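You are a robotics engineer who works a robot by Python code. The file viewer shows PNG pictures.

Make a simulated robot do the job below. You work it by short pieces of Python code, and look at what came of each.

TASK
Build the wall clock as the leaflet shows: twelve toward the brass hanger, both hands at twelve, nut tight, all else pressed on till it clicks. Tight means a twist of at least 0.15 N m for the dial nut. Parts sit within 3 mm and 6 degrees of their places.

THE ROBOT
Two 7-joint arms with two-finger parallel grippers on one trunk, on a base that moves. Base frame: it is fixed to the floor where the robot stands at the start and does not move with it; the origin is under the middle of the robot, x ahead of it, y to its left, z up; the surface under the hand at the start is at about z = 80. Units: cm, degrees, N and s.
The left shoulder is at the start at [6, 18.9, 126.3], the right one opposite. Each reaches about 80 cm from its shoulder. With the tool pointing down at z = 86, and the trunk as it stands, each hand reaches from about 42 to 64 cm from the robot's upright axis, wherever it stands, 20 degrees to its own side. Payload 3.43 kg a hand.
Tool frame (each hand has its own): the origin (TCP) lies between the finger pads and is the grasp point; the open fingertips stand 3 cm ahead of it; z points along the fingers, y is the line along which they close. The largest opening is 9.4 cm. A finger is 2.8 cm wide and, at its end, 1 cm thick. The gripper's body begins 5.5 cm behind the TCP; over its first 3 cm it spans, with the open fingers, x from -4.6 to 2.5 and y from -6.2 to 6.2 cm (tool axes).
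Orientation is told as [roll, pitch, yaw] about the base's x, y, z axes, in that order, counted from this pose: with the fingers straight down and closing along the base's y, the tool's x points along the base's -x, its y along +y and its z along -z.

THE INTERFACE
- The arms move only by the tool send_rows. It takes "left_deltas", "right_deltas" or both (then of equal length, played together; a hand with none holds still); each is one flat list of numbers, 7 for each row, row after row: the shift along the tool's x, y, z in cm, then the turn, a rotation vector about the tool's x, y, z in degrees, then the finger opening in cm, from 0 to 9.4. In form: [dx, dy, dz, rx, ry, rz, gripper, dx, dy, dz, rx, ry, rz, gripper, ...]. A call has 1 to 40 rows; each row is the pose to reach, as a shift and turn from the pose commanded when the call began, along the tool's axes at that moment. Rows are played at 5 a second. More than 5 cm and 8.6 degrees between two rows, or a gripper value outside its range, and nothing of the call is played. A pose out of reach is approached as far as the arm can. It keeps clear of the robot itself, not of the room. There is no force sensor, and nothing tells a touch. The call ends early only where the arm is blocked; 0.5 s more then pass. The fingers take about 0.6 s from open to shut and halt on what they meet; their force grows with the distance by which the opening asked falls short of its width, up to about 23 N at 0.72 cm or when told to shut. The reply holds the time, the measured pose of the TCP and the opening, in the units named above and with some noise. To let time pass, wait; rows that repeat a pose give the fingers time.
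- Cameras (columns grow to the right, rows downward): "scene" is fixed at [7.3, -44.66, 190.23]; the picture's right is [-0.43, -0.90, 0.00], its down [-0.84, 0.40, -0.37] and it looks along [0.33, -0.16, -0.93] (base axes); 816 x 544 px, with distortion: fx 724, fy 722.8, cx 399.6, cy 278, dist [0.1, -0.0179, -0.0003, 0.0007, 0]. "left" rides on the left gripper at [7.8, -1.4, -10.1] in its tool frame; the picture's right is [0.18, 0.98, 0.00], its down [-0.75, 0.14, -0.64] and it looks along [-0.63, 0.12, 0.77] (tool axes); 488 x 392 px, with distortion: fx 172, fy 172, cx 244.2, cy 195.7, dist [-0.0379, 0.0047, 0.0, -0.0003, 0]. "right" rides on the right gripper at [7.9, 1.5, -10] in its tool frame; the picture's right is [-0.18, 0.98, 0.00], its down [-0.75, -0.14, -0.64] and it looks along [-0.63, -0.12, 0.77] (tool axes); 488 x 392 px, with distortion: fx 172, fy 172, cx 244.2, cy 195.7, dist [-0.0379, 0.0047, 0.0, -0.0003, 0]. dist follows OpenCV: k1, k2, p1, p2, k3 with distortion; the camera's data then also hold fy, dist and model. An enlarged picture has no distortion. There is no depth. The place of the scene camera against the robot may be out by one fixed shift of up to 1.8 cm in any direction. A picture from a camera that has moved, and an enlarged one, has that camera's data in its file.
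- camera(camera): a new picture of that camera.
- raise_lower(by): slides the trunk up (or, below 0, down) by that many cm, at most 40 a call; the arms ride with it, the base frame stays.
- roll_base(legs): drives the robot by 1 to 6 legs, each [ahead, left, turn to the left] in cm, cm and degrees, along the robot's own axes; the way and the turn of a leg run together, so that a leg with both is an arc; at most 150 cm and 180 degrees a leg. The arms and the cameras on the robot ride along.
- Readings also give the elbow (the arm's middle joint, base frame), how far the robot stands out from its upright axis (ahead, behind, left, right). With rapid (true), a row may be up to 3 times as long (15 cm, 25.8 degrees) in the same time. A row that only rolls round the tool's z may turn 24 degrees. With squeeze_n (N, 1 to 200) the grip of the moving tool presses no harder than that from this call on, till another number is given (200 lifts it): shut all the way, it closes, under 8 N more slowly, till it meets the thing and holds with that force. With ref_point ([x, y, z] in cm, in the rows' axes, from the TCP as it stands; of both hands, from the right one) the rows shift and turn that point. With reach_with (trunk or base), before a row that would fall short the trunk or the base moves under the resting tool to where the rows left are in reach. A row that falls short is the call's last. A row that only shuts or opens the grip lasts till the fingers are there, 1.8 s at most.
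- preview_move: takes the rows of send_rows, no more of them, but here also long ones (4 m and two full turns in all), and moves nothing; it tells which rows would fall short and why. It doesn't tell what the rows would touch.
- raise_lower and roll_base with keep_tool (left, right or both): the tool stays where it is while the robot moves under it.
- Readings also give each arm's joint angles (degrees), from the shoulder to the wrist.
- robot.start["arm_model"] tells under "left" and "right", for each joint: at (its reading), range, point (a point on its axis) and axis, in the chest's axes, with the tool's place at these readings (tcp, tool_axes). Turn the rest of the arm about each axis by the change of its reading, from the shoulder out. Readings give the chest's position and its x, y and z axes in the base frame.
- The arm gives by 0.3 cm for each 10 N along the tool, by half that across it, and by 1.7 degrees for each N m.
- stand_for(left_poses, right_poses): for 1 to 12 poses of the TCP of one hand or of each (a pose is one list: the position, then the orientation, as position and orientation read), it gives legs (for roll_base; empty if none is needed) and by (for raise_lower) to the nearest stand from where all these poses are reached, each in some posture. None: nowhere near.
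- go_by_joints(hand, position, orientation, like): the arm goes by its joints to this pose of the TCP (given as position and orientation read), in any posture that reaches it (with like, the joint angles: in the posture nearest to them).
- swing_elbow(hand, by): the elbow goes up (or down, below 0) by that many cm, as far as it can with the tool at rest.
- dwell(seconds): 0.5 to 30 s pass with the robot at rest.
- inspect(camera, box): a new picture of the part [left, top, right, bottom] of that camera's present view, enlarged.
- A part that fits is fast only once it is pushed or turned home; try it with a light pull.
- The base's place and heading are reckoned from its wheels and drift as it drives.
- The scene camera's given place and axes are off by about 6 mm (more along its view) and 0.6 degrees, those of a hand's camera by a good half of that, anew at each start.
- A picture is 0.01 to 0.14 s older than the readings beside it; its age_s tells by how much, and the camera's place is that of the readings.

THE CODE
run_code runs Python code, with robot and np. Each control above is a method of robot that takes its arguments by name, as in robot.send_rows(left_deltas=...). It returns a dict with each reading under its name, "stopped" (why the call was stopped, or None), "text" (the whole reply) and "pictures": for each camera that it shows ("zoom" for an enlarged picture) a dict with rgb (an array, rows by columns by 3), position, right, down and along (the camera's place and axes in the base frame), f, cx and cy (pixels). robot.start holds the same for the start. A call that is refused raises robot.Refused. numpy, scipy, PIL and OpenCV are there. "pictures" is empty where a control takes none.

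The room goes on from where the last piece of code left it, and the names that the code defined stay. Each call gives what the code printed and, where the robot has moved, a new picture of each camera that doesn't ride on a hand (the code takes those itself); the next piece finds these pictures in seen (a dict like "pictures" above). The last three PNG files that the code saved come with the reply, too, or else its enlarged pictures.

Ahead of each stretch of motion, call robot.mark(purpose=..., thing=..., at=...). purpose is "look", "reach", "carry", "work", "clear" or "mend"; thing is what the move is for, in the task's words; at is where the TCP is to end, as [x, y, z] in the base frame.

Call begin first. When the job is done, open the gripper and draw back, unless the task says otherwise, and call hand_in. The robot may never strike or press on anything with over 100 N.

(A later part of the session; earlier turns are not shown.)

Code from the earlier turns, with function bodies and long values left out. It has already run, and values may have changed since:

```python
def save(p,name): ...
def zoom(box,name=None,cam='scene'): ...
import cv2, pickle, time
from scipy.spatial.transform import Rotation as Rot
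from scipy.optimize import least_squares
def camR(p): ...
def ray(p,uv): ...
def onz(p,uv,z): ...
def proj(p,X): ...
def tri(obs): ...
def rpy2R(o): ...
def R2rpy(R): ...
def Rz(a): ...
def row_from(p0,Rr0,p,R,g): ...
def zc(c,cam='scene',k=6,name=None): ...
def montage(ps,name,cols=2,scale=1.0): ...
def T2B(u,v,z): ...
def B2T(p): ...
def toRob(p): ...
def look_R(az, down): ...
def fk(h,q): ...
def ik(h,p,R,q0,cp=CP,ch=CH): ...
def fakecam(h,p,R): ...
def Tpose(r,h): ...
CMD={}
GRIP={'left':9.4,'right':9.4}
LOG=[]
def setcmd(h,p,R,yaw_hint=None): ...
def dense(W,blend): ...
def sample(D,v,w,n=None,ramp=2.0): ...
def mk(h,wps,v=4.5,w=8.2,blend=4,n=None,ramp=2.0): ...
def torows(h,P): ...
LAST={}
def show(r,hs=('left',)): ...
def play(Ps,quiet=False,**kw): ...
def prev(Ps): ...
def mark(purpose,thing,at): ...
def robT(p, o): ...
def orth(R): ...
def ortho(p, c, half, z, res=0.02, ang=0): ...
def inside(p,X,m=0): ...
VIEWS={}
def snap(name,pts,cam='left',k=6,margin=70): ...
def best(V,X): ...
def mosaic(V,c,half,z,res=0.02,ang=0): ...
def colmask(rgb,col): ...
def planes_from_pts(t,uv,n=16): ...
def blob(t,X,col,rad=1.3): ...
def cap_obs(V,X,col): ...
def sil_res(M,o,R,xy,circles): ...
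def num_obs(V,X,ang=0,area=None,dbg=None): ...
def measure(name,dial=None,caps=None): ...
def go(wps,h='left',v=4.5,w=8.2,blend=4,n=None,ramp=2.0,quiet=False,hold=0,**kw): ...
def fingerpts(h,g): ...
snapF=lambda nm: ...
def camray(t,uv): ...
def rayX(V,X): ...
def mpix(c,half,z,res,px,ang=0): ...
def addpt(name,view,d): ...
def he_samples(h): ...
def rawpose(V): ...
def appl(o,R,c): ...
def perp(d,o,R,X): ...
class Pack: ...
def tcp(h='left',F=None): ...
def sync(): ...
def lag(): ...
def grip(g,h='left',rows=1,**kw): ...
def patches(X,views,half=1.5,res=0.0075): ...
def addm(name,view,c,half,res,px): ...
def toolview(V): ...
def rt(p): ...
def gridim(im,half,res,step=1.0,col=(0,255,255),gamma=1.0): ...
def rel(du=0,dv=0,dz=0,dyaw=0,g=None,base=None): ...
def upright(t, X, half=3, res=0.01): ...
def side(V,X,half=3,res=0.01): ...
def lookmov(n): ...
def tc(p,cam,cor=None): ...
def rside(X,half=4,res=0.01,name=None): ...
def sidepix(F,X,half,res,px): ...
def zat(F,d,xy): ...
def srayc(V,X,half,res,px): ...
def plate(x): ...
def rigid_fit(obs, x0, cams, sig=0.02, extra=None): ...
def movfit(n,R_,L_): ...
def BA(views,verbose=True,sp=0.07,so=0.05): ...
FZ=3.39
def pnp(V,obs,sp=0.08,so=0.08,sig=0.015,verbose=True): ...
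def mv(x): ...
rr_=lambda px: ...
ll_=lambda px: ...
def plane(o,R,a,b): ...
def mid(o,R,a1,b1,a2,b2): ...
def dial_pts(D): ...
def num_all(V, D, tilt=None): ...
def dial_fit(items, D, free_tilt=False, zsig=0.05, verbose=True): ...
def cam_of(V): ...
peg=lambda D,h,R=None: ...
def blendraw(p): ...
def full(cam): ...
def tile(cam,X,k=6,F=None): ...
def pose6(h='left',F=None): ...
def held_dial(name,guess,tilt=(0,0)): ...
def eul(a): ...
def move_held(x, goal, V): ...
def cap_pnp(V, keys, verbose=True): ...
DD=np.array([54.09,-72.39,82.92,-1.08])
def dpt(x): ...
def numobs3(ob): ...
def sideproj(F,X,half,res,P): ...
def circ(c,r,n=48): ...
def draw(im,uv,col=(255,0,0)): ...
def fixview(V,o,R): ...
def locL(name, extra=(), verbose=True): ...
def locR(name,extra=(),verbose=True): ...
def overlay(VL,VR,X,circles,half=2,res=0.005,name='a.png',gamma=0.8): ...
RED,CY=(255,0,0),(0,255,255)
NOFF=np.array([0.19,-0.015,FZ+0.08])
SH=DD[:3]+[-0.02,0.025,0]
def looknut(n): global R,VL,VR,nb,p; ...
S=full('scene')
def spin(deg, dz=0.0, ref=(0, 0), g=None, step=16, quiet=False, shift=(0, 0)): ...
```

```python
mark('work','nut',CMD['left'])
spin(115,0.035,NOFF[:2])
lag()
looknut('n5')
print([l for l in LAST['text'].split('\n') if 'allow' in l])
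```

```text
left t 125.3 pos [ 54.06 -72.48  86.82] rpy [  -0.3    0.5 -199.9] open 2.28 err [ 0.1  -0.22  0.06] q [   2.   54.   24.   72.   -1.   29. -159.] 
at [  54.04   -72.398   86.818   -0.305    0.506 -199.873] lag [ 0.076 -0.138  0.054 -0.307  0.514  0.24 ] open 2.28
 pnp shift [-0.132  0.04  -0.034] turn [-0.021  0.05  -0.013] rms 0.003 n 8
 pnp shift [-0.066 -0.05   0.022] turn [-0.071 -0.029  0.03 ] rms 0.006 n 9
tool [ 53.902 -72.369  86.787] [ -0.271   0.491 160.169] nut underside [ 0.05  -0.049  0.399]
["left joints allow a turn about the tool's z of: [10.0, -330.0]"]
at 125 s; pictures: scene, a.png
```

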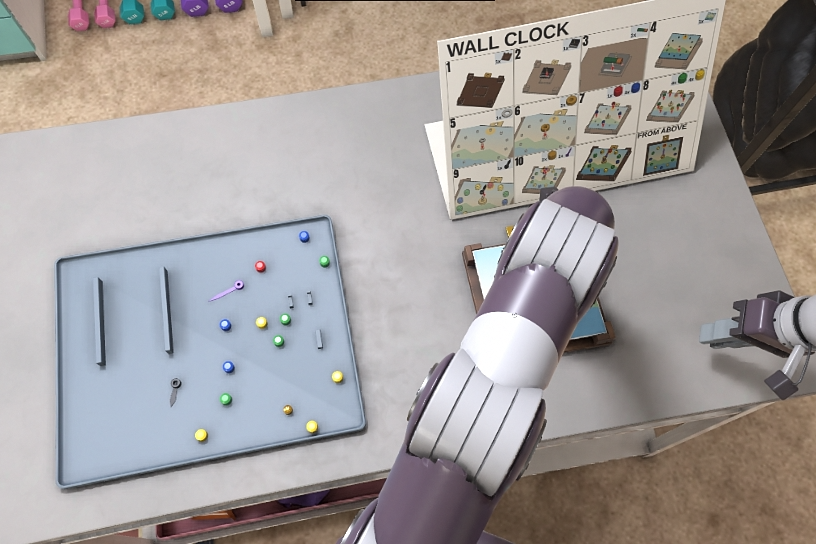

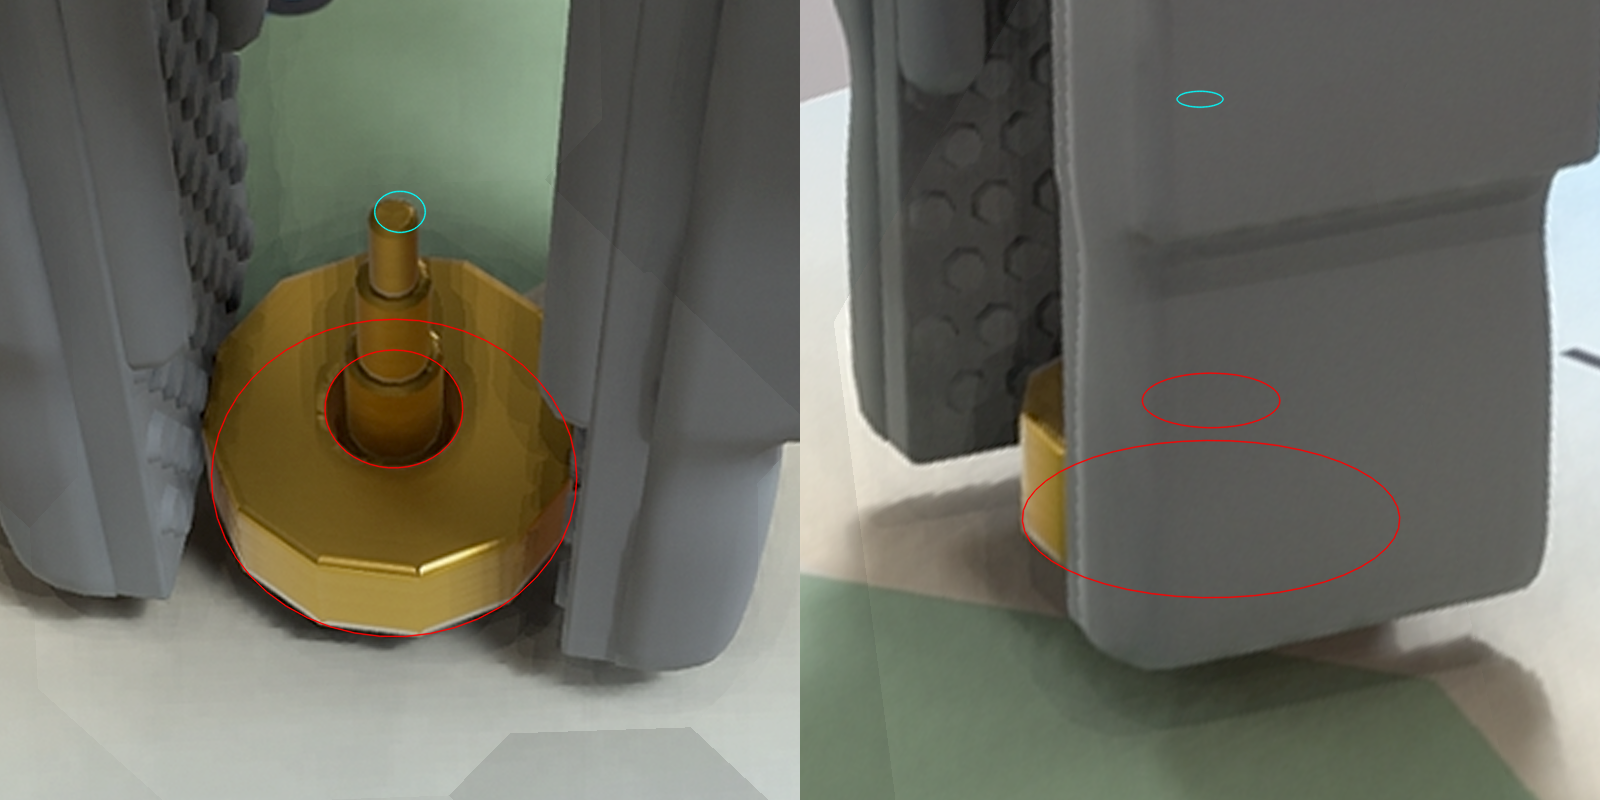

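```python
mark('work','nut',[54.17,-72.40,86.9])
grip(3.4,quiet=True)
c=CMD['left']
spin(-300,-(86.90-c[2]),(0,0),step=22,shift=(54.17-c[0],-72.40-c[1]))
lag()
VL,p,R=locL('Ln6',[SH+[0,0,z] for z in (0,3)]); VR=locR('Rn6',[SH+[0,0,z] for z in (0,3)])
tip=p+R@[0,0,FZ]; print('tip rel SH',tip-SH,R2rpy(R))
nb=SH+[0.06,-0.035,0.4]
overlay(VL,VR,SH+[0,0,1.2],[(nb,1.19,RED),(nb+[0,0,0.8],0.43,RED),(nb+[0,0,2.8],0.14,CY)],half=2.5,res=0.00625)
```

```text
left t 129.5 pos [ 54.09 -72.41  86.7 ] rpy [ -0.1  -0.2 100.2] open 3.4 err [-0.08 -0.01 -0.2 ] q [  3.  54.  26.  70.  -0.  30. 140.] 
at [ 54.111 -72.438  86.691  -0.075  -0.14  100.179] lag [-0.059 -0.038 -0.209 -0.083 -0.138  0.292] open 3.4
 pnp shift [-0.063 -0.011  0.005] turn [ 0.081 -0.021 -0.041] rms 0.004 n 5
 pnp shift [-0.045 -0.077  0.011] turn [-0.049 -0.025  0.036] rms 0.007 n 8
tip rel SH [-0.006 -0.09   0.375] [ -0.133  -0.069 100.196]
at 130 s; pictures: scene, a.png
```

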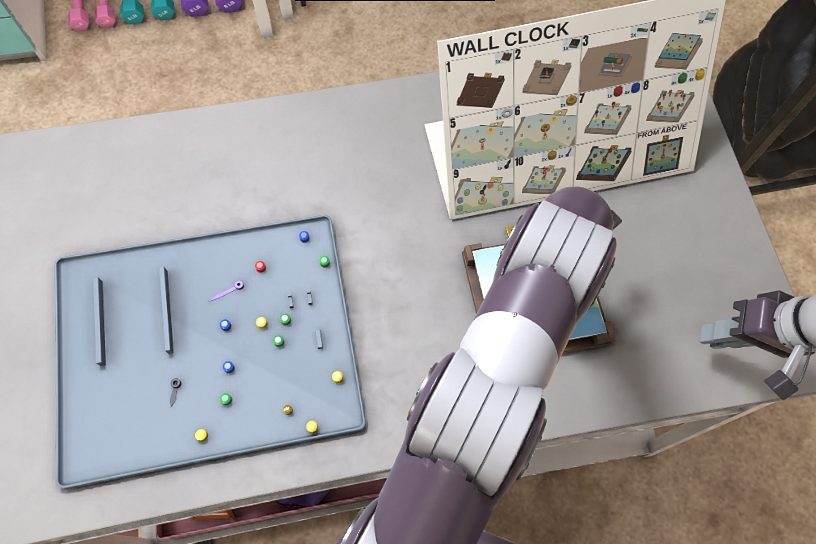

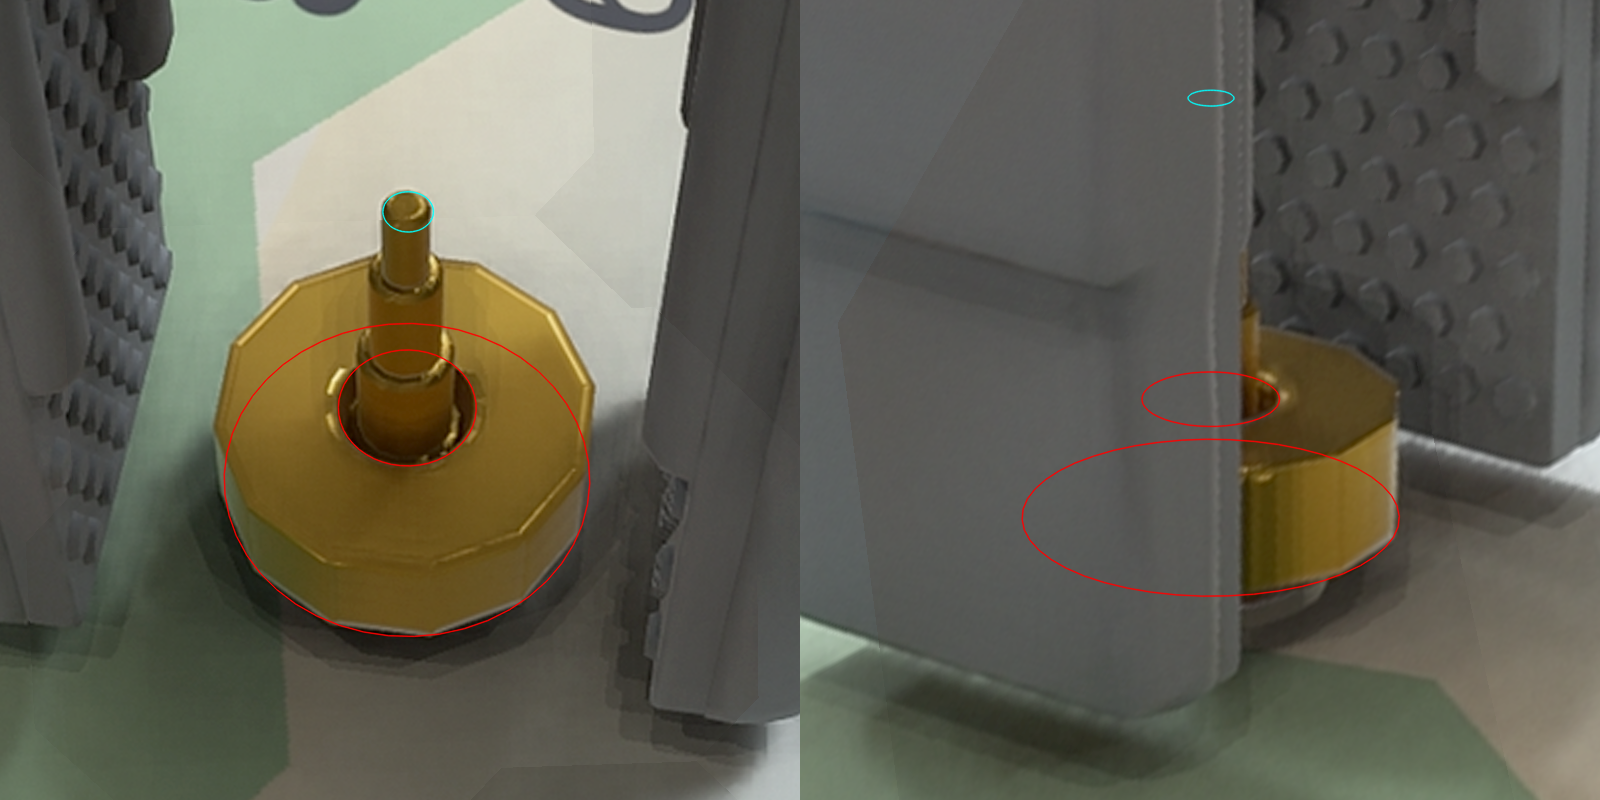

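```python
mark('work','nut',[54.22,-72.35,86.9])
go([rel(0.05,0.05,0.08,0,2.7)],n=1,quiet=True)
grip(0.0,quiet=True)
VL,p,R=locL('Ln7',[SH+[0,0,z] for z in (0,3)]); NOFF=R.T@(SH+[0.055,-0.035,0.4]-p); print('NOFF',NOFF,LAST['left_opening'])
lag()
spin(300,0.15,(0,0),step=20)
lag()
looknut('n8')
```

```text
pnp shift [-0.096  0.048 -0.064] turn [-0.085  0.034  0.097] rms 0.004 n 7
NOFF [ 0.014 -0.022  3.456] 2.22
at [ 54.185 -72.457  86.828  -0.526   0.002 100.147] lag [-0.035 -0.107 -0.152 -0.534  0.005  0.261] open 2.22
left t 134.5 pos [ 54.17 -72.44  86.74] rpy [  -0.1    0.3 -199.9] open 2.14 err [-0.05 -0.09 -0.09] q [   3.   54.   26.   70.   -1.   30. -160.] 
at [  54.163  -72.448   86.761   -0.116    0.31  -199.904] lag [-0.057 -0.098 -0.069 -0.117  0.319  0.21 ] open 2.14
 pnp shift [-0.065  0.032 -0.086] turn [-0.07  -0.063  0.051] rms 0.003 n 8
 pnp shift [-0.053 -0.018  0.019] turn [-0.115 -0.099  0.098] rms 0.008 n 9
tool [ 54.088 -72.401  86.685] [ -0.119   0.239 160.016] nut underside [ 0.055 -0.018  0.309]
at 135 s; pictures: scene, a.png
```

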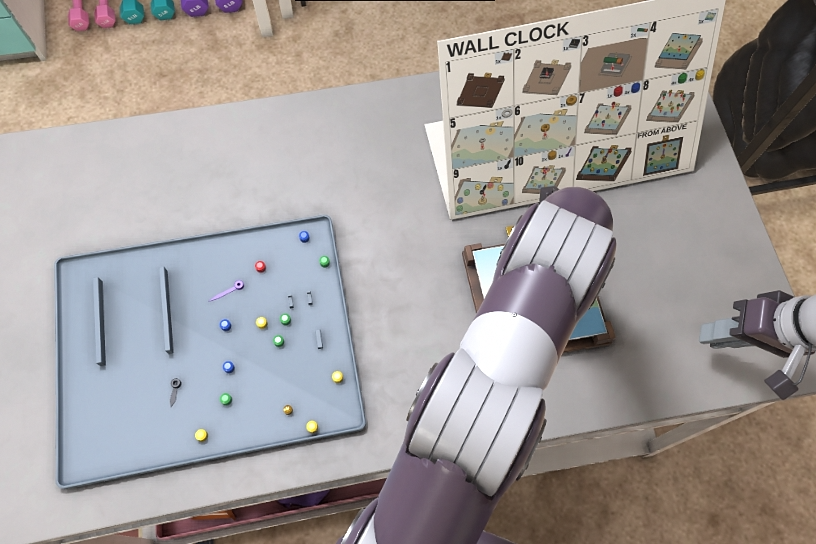

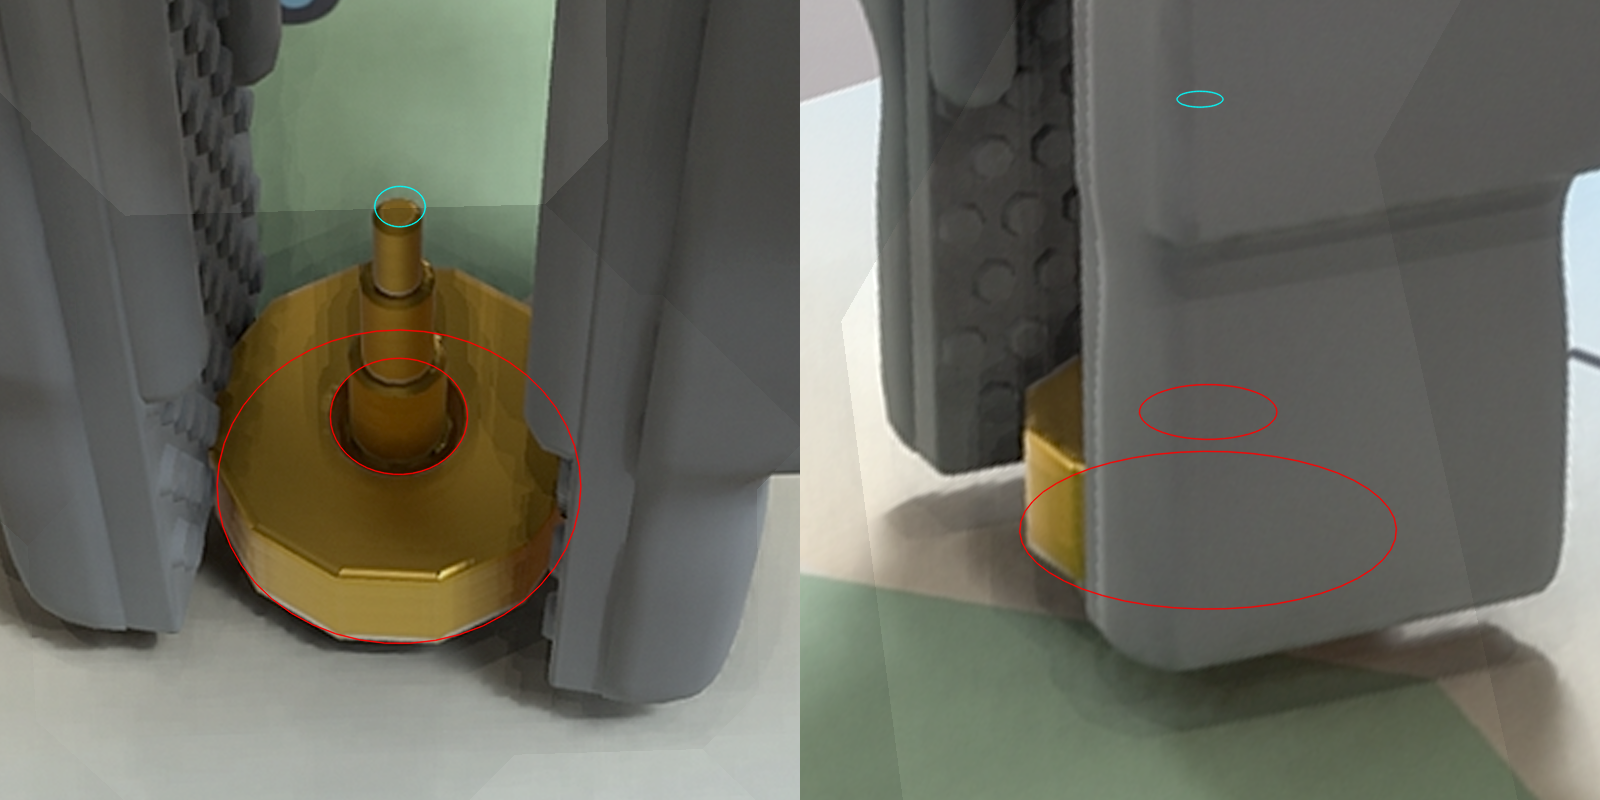

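```python
mark('work','nut',[54.22,-72.35,86.8])
grip(3.3,quiet=True)
spin(-300,-0.06,(0,0),step=22,quiet=True)
grip(0.0,quiet=True)
VL,p,R=locL('Ln9',[SH+[0,0,z] for z in (0,3)]); NOFF=R.T@(SH+[0.055,-0.03,0.295]-p); print('NOFF',NOFF,LAST['left_opening'])
lag()
if NOFF[2]>FZ-0.06 and np.hypot(*NOFF[:2])<0.15:
    spin(235,0.17,(0,0),step=20)
    lag()
looknut('n10')
```

```text
pnp shift [-0.223  0.015 -0.028] turn [-0.078  0.031  0.009] rms 0.004 n 7
NOFF [ 0.022 -0.074  3.492] 2.28
at [ 54.272 -72.421  86.724  -0.249  -0.053 100.289] lag [ 0.052 -0.071 -0.166 -0.257 -0.051  0.403] open 2.28
left t 142.7 pos [ 54.16 -72.46  86.82] rpy [   0.1    0.4 -135.2] open 2.27 err [-0.06 -0.11  0.1 ] q [  3.  54.  27.  69.  -1.  30. -95.] 
at [  54.171  -72.402   86.774    0.097    0.425 -135.241] lag [-0.049 -0.052  0.054  0.104  0.43  -0.128] open 2.27
 pnp shift [-0.089 -0.027 -0.138] turn [-0.004 -0.016 -0.025] rms 0.002 n 8
 pnp shift [-0.105 -0.042  0.021] turn [-0.046 -0.033  0.029] rms 0.004 n 8
tool [ 54.078 -72.428  86.637] [   0.07     0.416 -135.233] nut underside [-0.007  0.02   0.225]
at 143 s; pictures: scene, a.png
```

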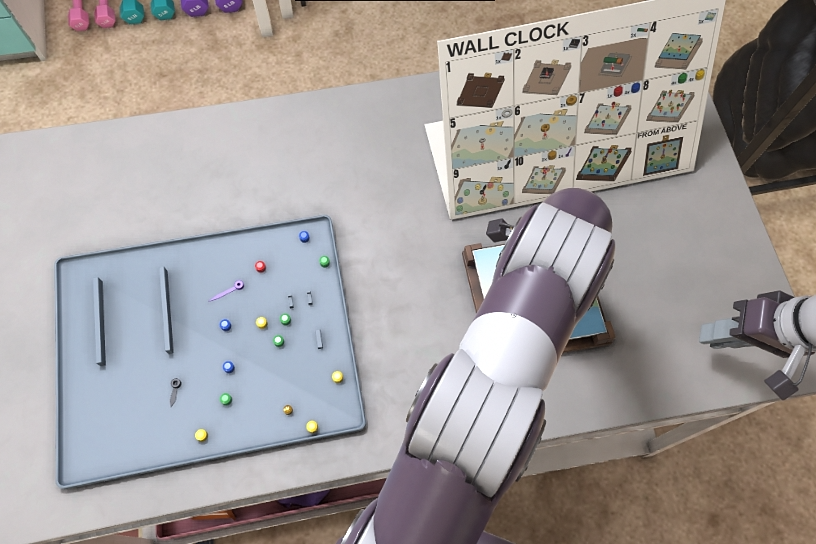

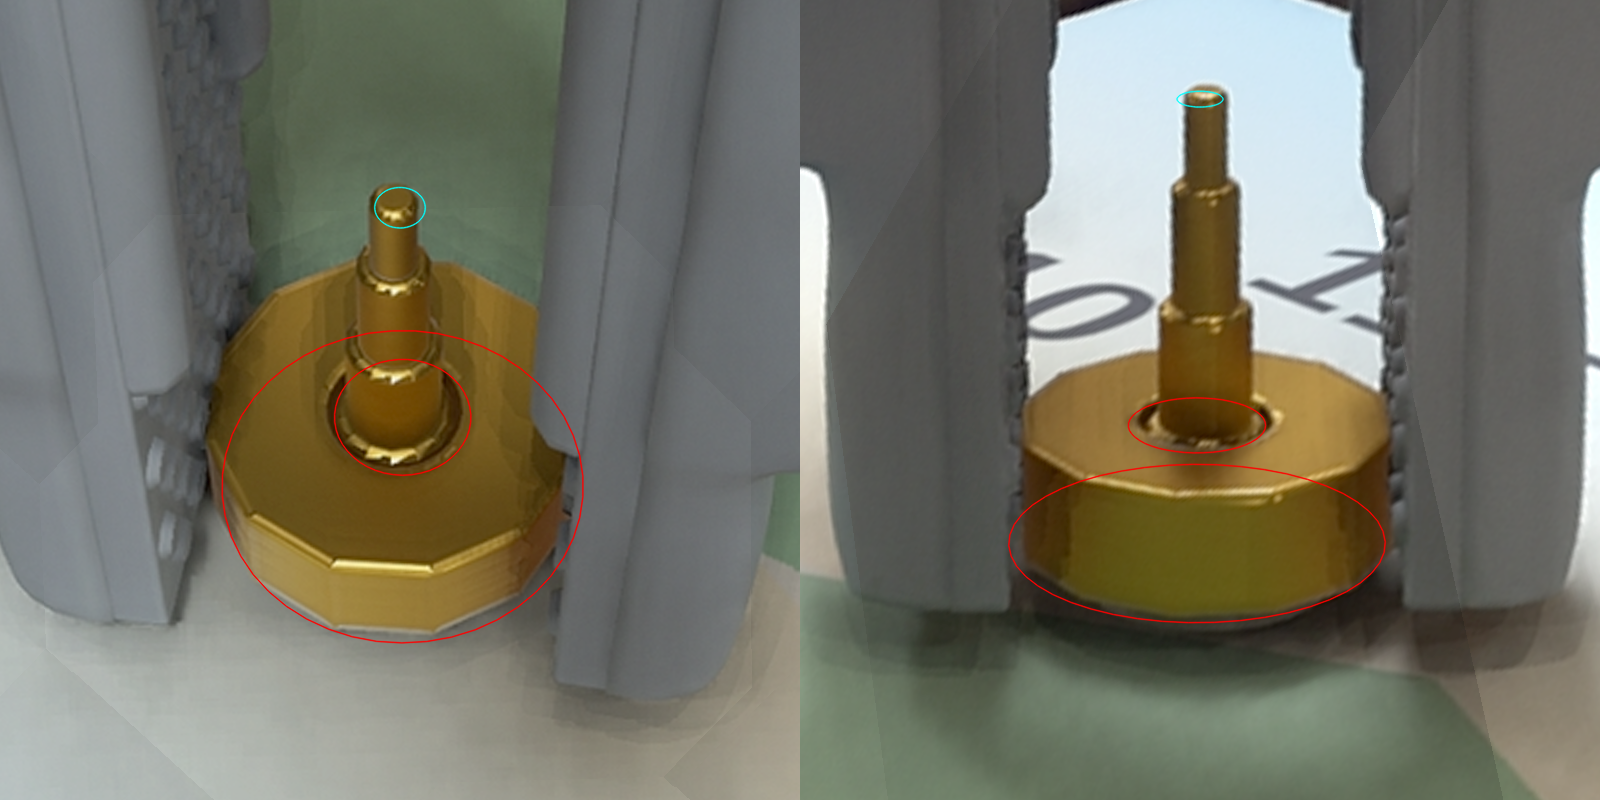

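```python
mark('work','nut',[54.22,-72.35,86.7])
spin(65,0.02,(0,0),step=20,quiet=True)
grip(3.3,quiet=True)
spin(-300,-0.14,(0,0),step=22,quiet=True)
grip(0.0,quiet=True)
VL,p,R=locL('Ln11',[SH+[0,0,z] for z in (0,3)]); NOFF=R.T@(SH+[0.045,-0.03,0.25]-p); print('NOFF',NOFF,LAST['left_opening'])
lag()
if NOFF[2]>FZ-0.04 and np.hypot(*NOFF[:2])<0.15:
    spin(235,0.2,(0,0),step=20)
    lag()
looknut('n12')
```

```text
pnp shift [-0.126 -0.095 -0.032] turn [-0.005  0.108  0.053] rms 0.005 n 8
NOFF [ 0.016 -0.013  3.454] 2.27
at [ 54.227 -72.291  86.656  -0.504  -0.168 100.286] lag [ 0.007  0.059 -0.184 -0.512 -0.165  0.4  ] open 2.27
left t 152.0 pos [ 54.18 -72.43  86.61] rpy [   0.     0.2 -135.1] open 2.27 err [-0.04 -0.08 -0.03] q [  3.  53.  28.  68.  -0.  30. -95.] 
at [  54.207  -72.426   86.602    0.01     0.226 -135.101] lag [-0.013 -0.076 -0.038  0.016  0.231  0.013] open 2.27
 pnp shift [-0.086 -0.014 -0.06 ] turn [ 0.011 -0.076  0.123] rms 0.003 n 7
 pnp shift [-0.103 -0.024  0.015] turn [-0.062 -0.088  0.095] rms 0.005 n 8
tool [ 54.109 -72.429  86.54 ] [   0.027    0.24  -135.243] nut underside [ 0.052 -0.034  0.166]
at 152 s; pictures: scene, a.png
```

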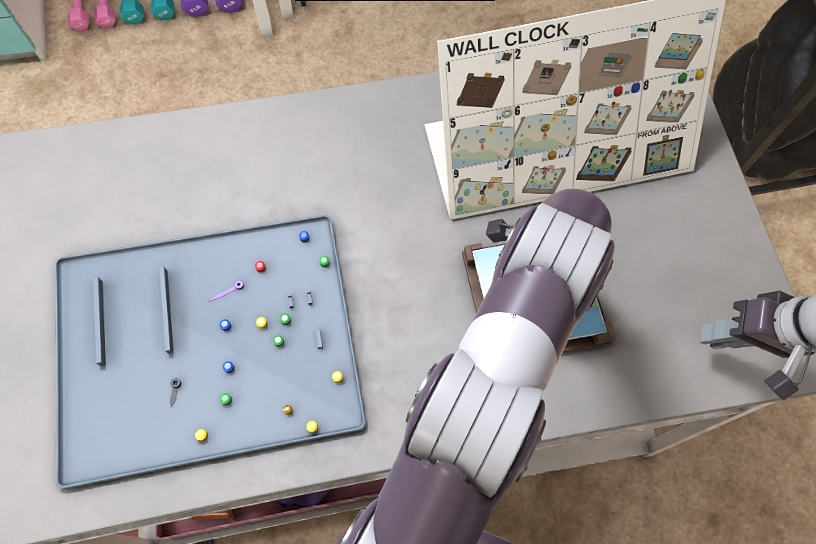

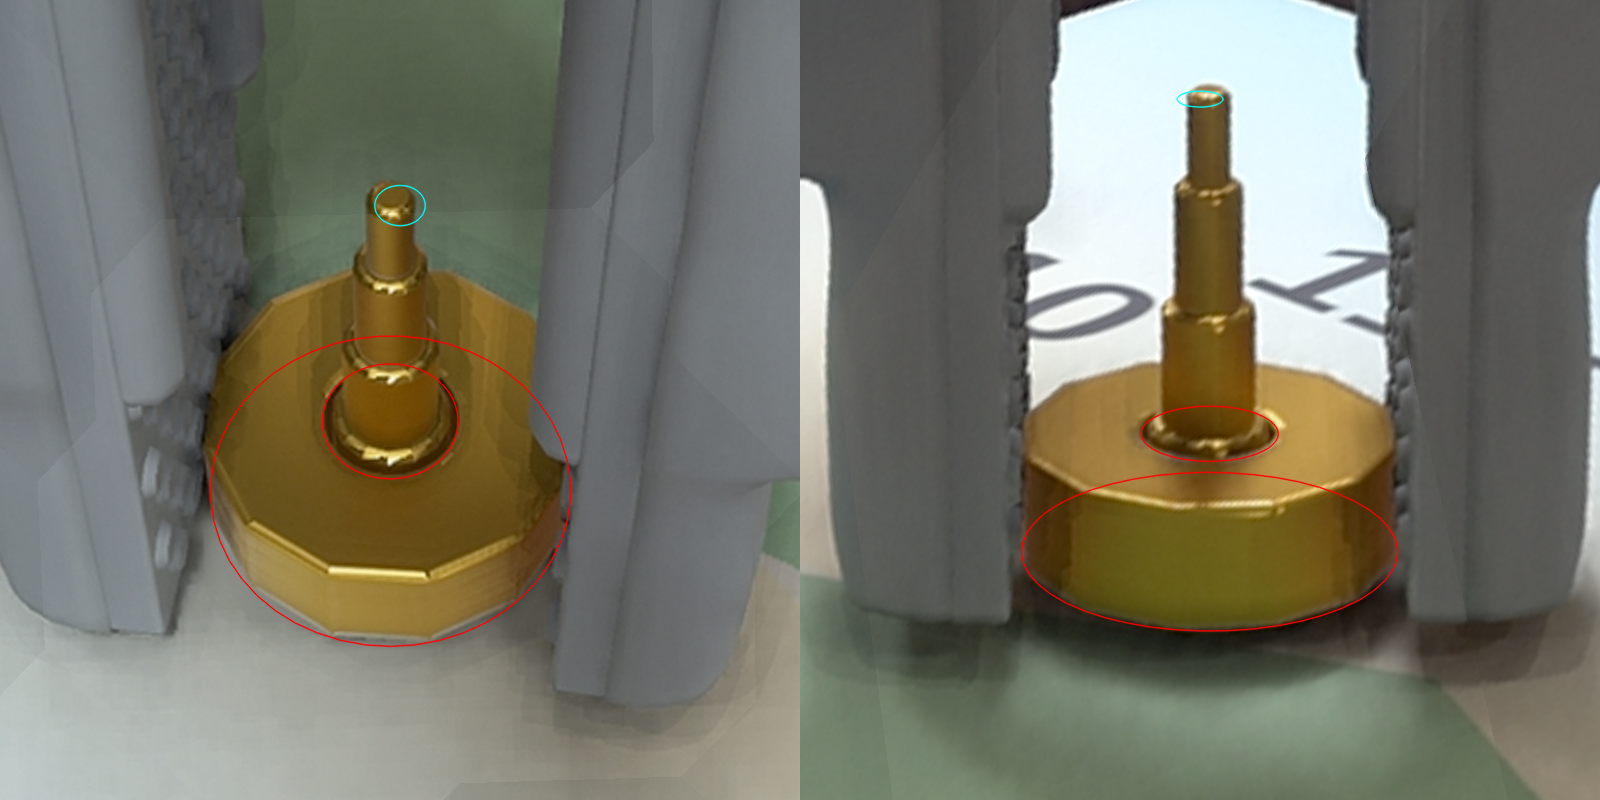

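```python
def dialnow(n):
    # dial pose as the fixed side camera sees it (camera place frozen from an earlier fit)
    V=snap('Rd'+n,dial_pts(DD),'right',margin=75)
    ob=num_all(V,DD)
    o,Rc=pnp(V,numobs3(ob),0.5,2,0.005,False)
    return o,Rc
RO0=dialnow('0')
def dialturn(n):
    o,Rc=dialnow(n); dR=RO0[1]@Rc.T
    print('dial turn',Rot.from_matrix(dR).as_rotvec(degrees=True).round(2),'shift',(RO0[0]+dR@(DD[:3]-o)-DD[:3]).round(3))
mark('work','nut',[54.22,-72.35,86.55])
spin(65,0.1,(0,0),step=16)
lag(); dialturn('1')
looknut('n13')
```

```text
left t 153.5 pos [ 54.19 -72.47  86.59] rpy [   0.     0.  -200.2] open 2.27 err [-0.03 -0.12  0.05] q [   3.   54.   28.   68.   -0.   30. -160.] 
at [  54.205  -72.445   86.609    0.001    0.081 -200.22 ] lag [-0.015 -0.095  0.069 -0.     0.089 -0.106] open 2.27
dial turn [0.03 0.06 0.08] shift [ 0.041  0.003 -0.029]
 pnp shift [-0.098  0.004 -0.108] turn [-0.084 -0.054  0.085] rms 0.003 n 8
 pnp shift [-0.171  0.002  0.038] turn [-0.126 -0.106  0.119] rms 0.008 n 9
tool [ 54.094 -72.427  86.513] [  0.029   0.001 159.68 ] nut underside [ 0.043 -0.057  0.139]
at 153 s; pictures: scene, a.png
```

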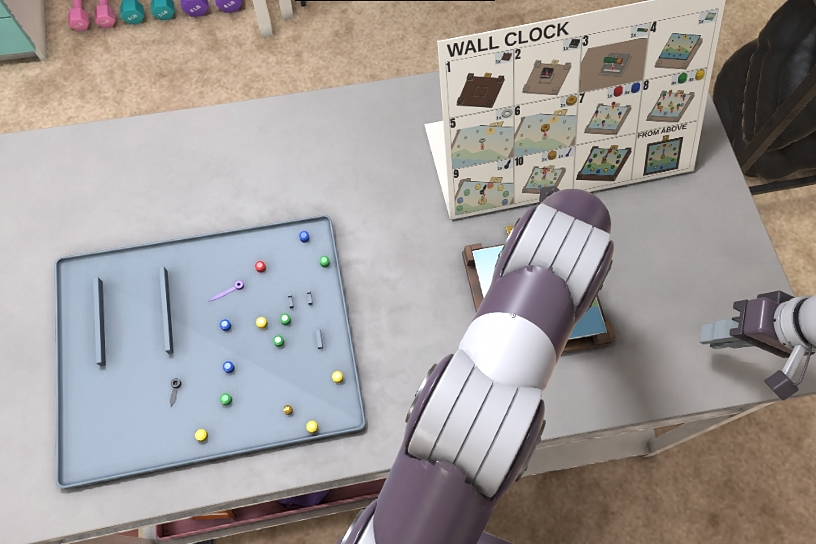

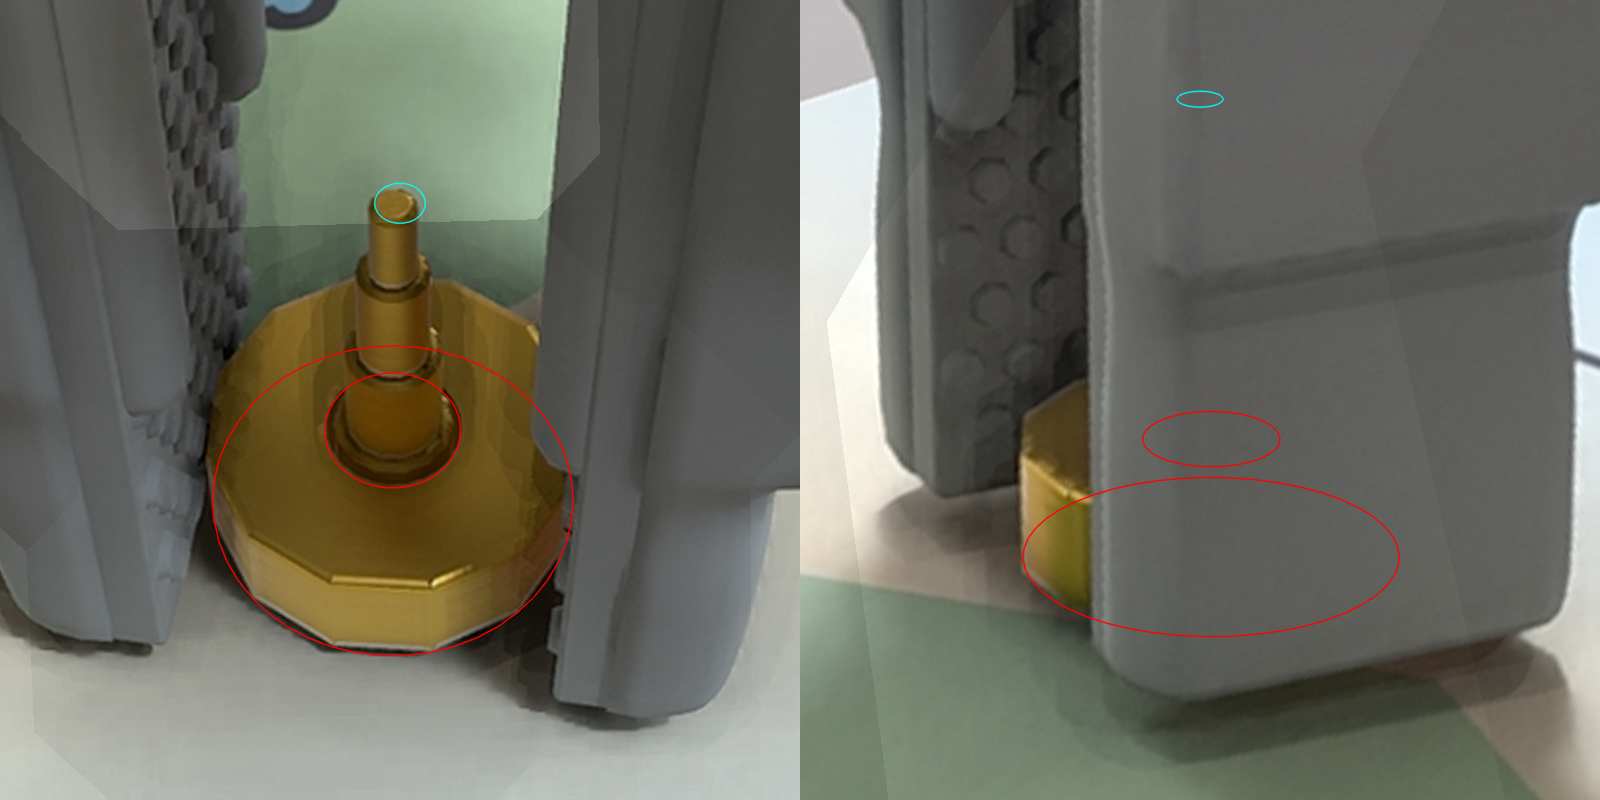

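```python
def nutang(V,zb=0.16,show_=None):
    # angle of the nut's flats (mod 30) in the table frame, from its outline against the dial
    out=[]
    o=cam_of(V)[0]; az=np.degrees(np.arctan2(*(o-SH)[[1,0]]))
    c=SH[:2]+[0.05,-0.035]; P=[]
    for z,a0 in ((zb,az),(zb+0.8,az+180)):
        res=0.005; im=mosaic(V,c,1.6,SH[2]+z,res).astype(np.float32); n=im.shape[0]
        g=cv2.GaussianBlur((im[...,0]-im[...,2])/(im.sum(2)+30),(0,0),1.5)
        rr=np.arange(0.95,1.4,0.0025)
        for a in np.radians(a0+np.arange(-42,43,1.0)):
            u=rr*np.cos(a); v=rr*np.sin(a)
            pr=cv2.remap(g,((n-1)/2-v/res).astype(np.float32)[None],((n-1)/2-u/res).astype(np.float32)[None],cv2.INTER_LINEAR)[0]
            k=np.argmin(np.gradient(pr)); P.append([rr[k]*np.cos(a),rr[k]*np.sin(a),z>zb])
    P=np.array(P); bst=None
    def f(x):
        q=P[:,:2]-x[:2]; a=(np.degrees(np.arctan2(q[:,1],q[:,0]))-x[2]+15)%30-15
        return (np.hypot(*q.T)*np.cos(np.radians(a))-np.where(P[:,2]>0,x[3],x[4]))/0.004
    for a in (0,10,20):
        s=least_squares(f,[0,0,a,1.15,1.15],loss='soft_l1')
        if bst is None or s.cost<bst.cost: bst=s
    return bst.x[2]%30,bst.cost/len(P)
for n in ['n4','n5','n8','n10','n12','n13']:
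    V=VIEWS['L'+n]; ob=num_all(V,DD); o,Rc=pnp(V,numobs3(ob),0.15,0.1,0.005,False); V2=fixview(V,o,Rc)
    zb={'n4':.45,'n5':.42,'n8':.33,'n10':.27,'n12':.185,'n13':.165}[n]
    a,c=nutang(V2,zb); print(n,round(a,1),round(c,2),'in fingers',round((a-V['cmd'][5]+15)%30-15,1))
```

```text
n4 6.0 5.09 in fingers 1.1
n5 10.3 4.66 in fingers 0.4
n8 15.7 5.34 in fingers 5.8
n10 20.1 4.99 in fingers 5.2
n12 19.8 5.57 in fingers 4.9
n13 14.9 4.3 in fingers 5.0
at 153 s; pictures: none, as the robot has not moved
```

```python
def nutstate(n):
    global VL,p,R
    VL,p,R=locL('Lt'+n,[SH+[0,0,z] for z in (0,3)],False)
    a,c=nutang(VL,0.15); y=R2rpy(R)[2]
    o,Rc=dialnow(n); dR=RO0[1]@Rc.T; t=Rot.from_matrix(dR).as_rotvec(degrees=True)[2]
    s=(a-y+15)%30-15
    print(n,'cmd yaw',round(CMD['left'][5],1),'tool yaw on dial',round(y,2),'nut in fingers',round(s,1),'fit',round(c,1),'dial turn',round(t,2),'tip',(p+R@[0,0,FZ]-SH).round(2),'open',LAST['left_opening'])
    return s,t
mark('work','nut',[54.22,-72.35,86.6])
grip(3.3,quiet=True)
spin(-240,-0.25,(0,0),step=22,quiet=True)
grip(0.0,quiet=True)
s0,t0=nutstate('a')
for k in range(5):
    spin(30,0.3 if k==0 else 0.008,(0,0),step=12,quiet=True)
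    s,t=nutstate('b%d'%k)
    if abs((s-s0+15)%30-15)>2.5 or abs(t)>0.8: break
lag()
NOFF=np.array([0,0,FZ+0.1]); looknut('n14')
```

```text
a cmd yaw 39.9 tool yaw on dial 40.02 nut in fingers 5.1 fit 3.5 dial turn -0.04 tip [0.07 0.01 0.29] open 2.26
b0 cmd yaw 9.9 tool yaw on dial 9.76 nut in fingers 5.1 fit 3.4 dial turn -0.05 tip [ 0.1  -0.02  0.27] open 2.26
b1 cmd yaw -20.1 tool yaw on dial -20.25 nut in fingers 4.8 fit 3.8 dial turn 0.04 tip [ 0.11 -0.05  0.25] open 2.26
b2 cmd yaw -50.1 tool yaw on dial -50.21 nut in fingers 4.8 fit 3.7 dial turn -0.0 tip [ 0.11 -0.09  0.23] open 2.26
b3 cmd yaw -80.1 tool yaw on dial -80.27 nut in fingers 5.1 fit 4.3 dial turn -0.03 tip [ 0.08 -0.11  0.23] open 2.26
b4 cmd yaw -110.1 tool yaw on dial -110.03 nut in fingers 4.9 fit 4.9 dial turn -0.0 tip [ 0.05 -0.12  0.22] open 2.26
at [  54.15   -72.406   86.597    0.529    0.171 -109.994] lag [-0.07  -0.056  0.139  0.537  0.173  0.119] open 2.26
 pnp shift [-0.049 -0.081 -0.067] turn [ 0.005 -0.055  0.   ] rms 0.004 n 7
 pnp shift [-0.125 -0.018  0.008] turn [-0.07  -0.069  0.118] rms 0.007 n 9
tool [ 54.089 -72.484  86.53 ] [   0.487    0.169 -110.03 ] nut underside [ 0.05 -0.12  0.12]
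at 163 s; pictures: scene, a.png
```

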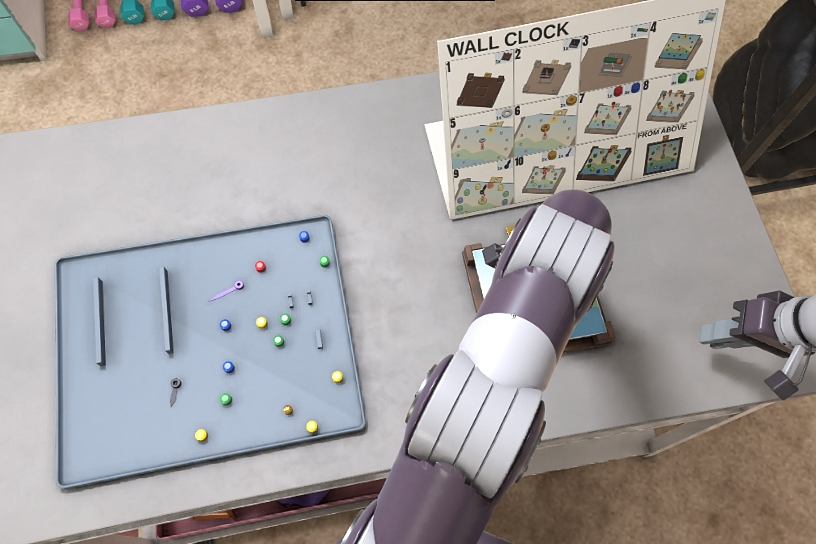

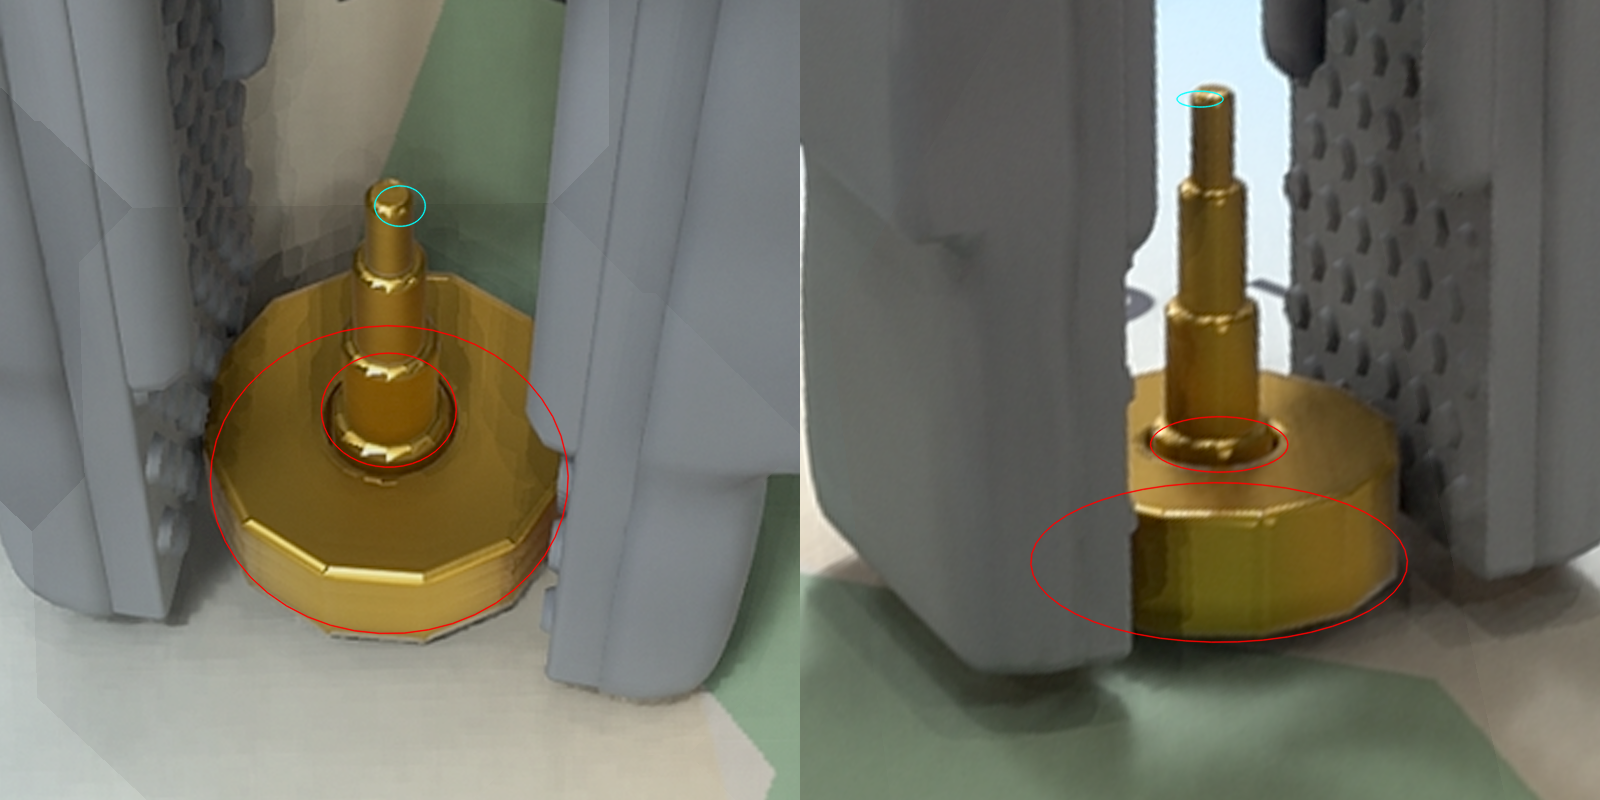

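```python
mark('work','nut',[54.22,-72.35,86.45])
for k in range(4):
    spin(22.5,0.01,(0,0),step=12,quiet=True)
    s,t=nutstate('c%d'%k)
    if abs((s-s0+15)%30-15)>2.5 or abs(t)>0.8: break
lag()
looknut('n15')
```

```text
c0 cmd yaw -132.6 tool yaw on dial -132.24 nut in fingers 4.6 fit 5.8 dial turn -0.08 tip [ 0.03 -0.11  0.22] open 2.26
c1 cmd yaw -155.1 tool yaw on dial -155.11 nut in fingers 4.3 fit 5.3 dial turn -0.05 tip [ 0.01 -0.09  0.21] open 2.26
c2 cmd yaw -177.6 tool yaw on dial -177.2 nut in fingers 4.1 fit 5.9 dial turn -0.04 tip [-0.01 -0.08  0.2 ] open 2.26
c3 cmd yaw -200.1 tool yaw on dial 160.6 nut in fingers 4.5 fit 4.4 dial turn 0.02 tip [-0.02 -0.05  0.19] open 2.28
at [  54.204  -72.398   86.601   -0.116    0.171 -199.39 ] lag [-0.016 -0.048  0.183 -0.118  0.18   0.724] open 2.28
 pnp shift [-0.127  0.003 -0.115] turn [-0.134  0.077  0.077] rms 0.003 n 8
 pnp shift [-0.17  -0.013  0.043] turn [-0.111 -0.078  0.091] rms 0.008 n 9
tool [ 54.051 -72.409  86.504] [  0.015   0.06  160.601] nut underside [-0.016 -0.046  0.094]
at 168 s; pictures: scene, a.png
```

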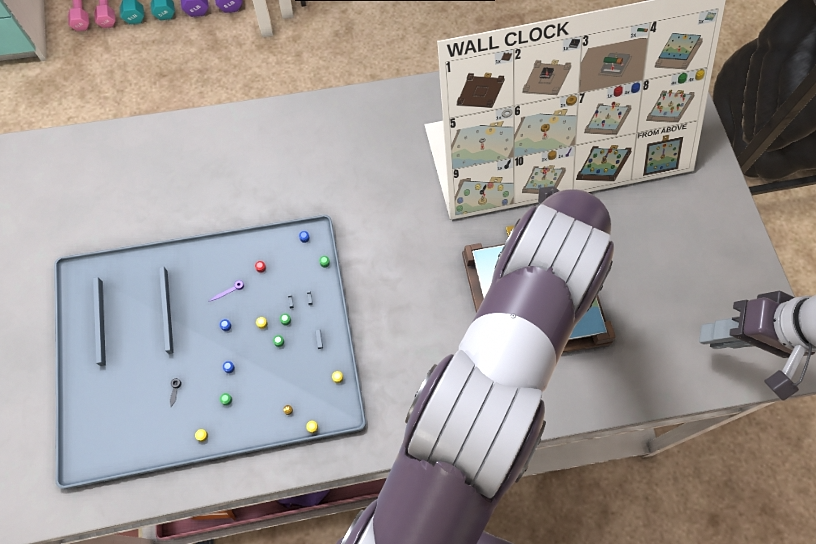

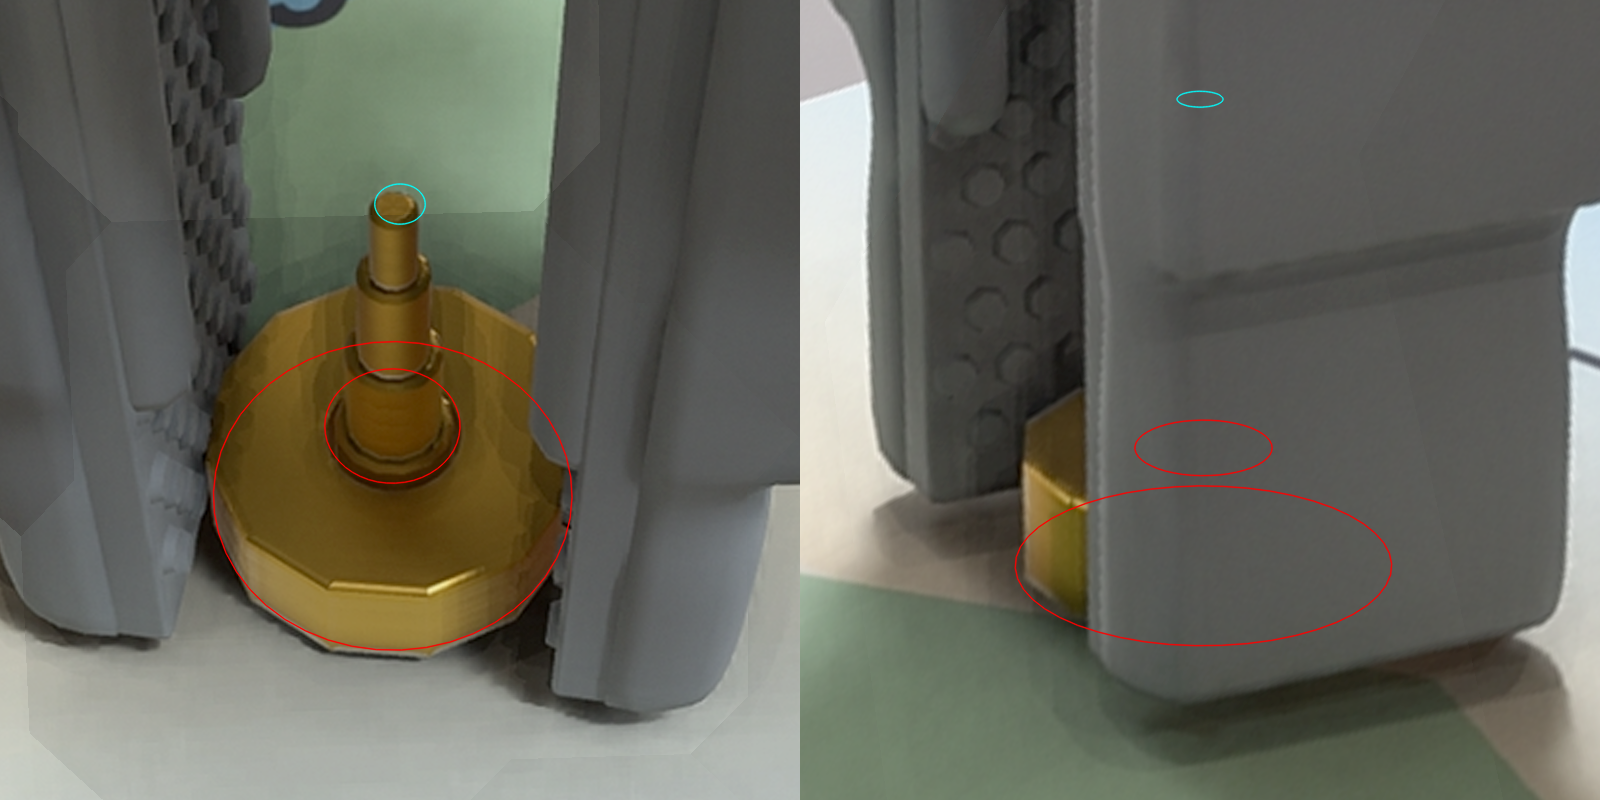

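```python
mark('work','nut',[54.22,-72.35,86.42])
spin(7,0.0,(0,0),step=4,quiet=True)
for k in range(2): nutstate('d%d'%k)
lag()
looknut('n16')
```

```text
d0 cmd yaw -207.1 tool yaw on dial 153.17 nut in fingers 10.9 fit 3.9 dial turn 0.01 tip [ 0.02 -0.06  0.14] open 2.3
d1 cmd yaw -207.1 tool yaw on dial 153.17 nut in fingers 10.9 fit 4.0 dial turn 0.01 tip [ 0.02 -0.06  0.14] open 2.3
at [  54.211  -72.441   86.504   -0.328    0.317 -206.868] lag [-0.009 -0.091  0.086 -0.331  0.325  0.245] open 2.3
 pnp shift [-0.134  0.031 -0.053] turn [-0.015  0.077  0.019] rms 0.002 n 7
 pnp shift [-0.158 -0.033  0.04 ] turn [-0.094 -0.075  0.09 ] rms 0.007 n 9
tool [ 54.069 -72.426  86.452] [ -0.255   0.316 153.167] nut underside [ 0.023 -0.056  0.042]
at 169 s; pictures: scene, a.png
```

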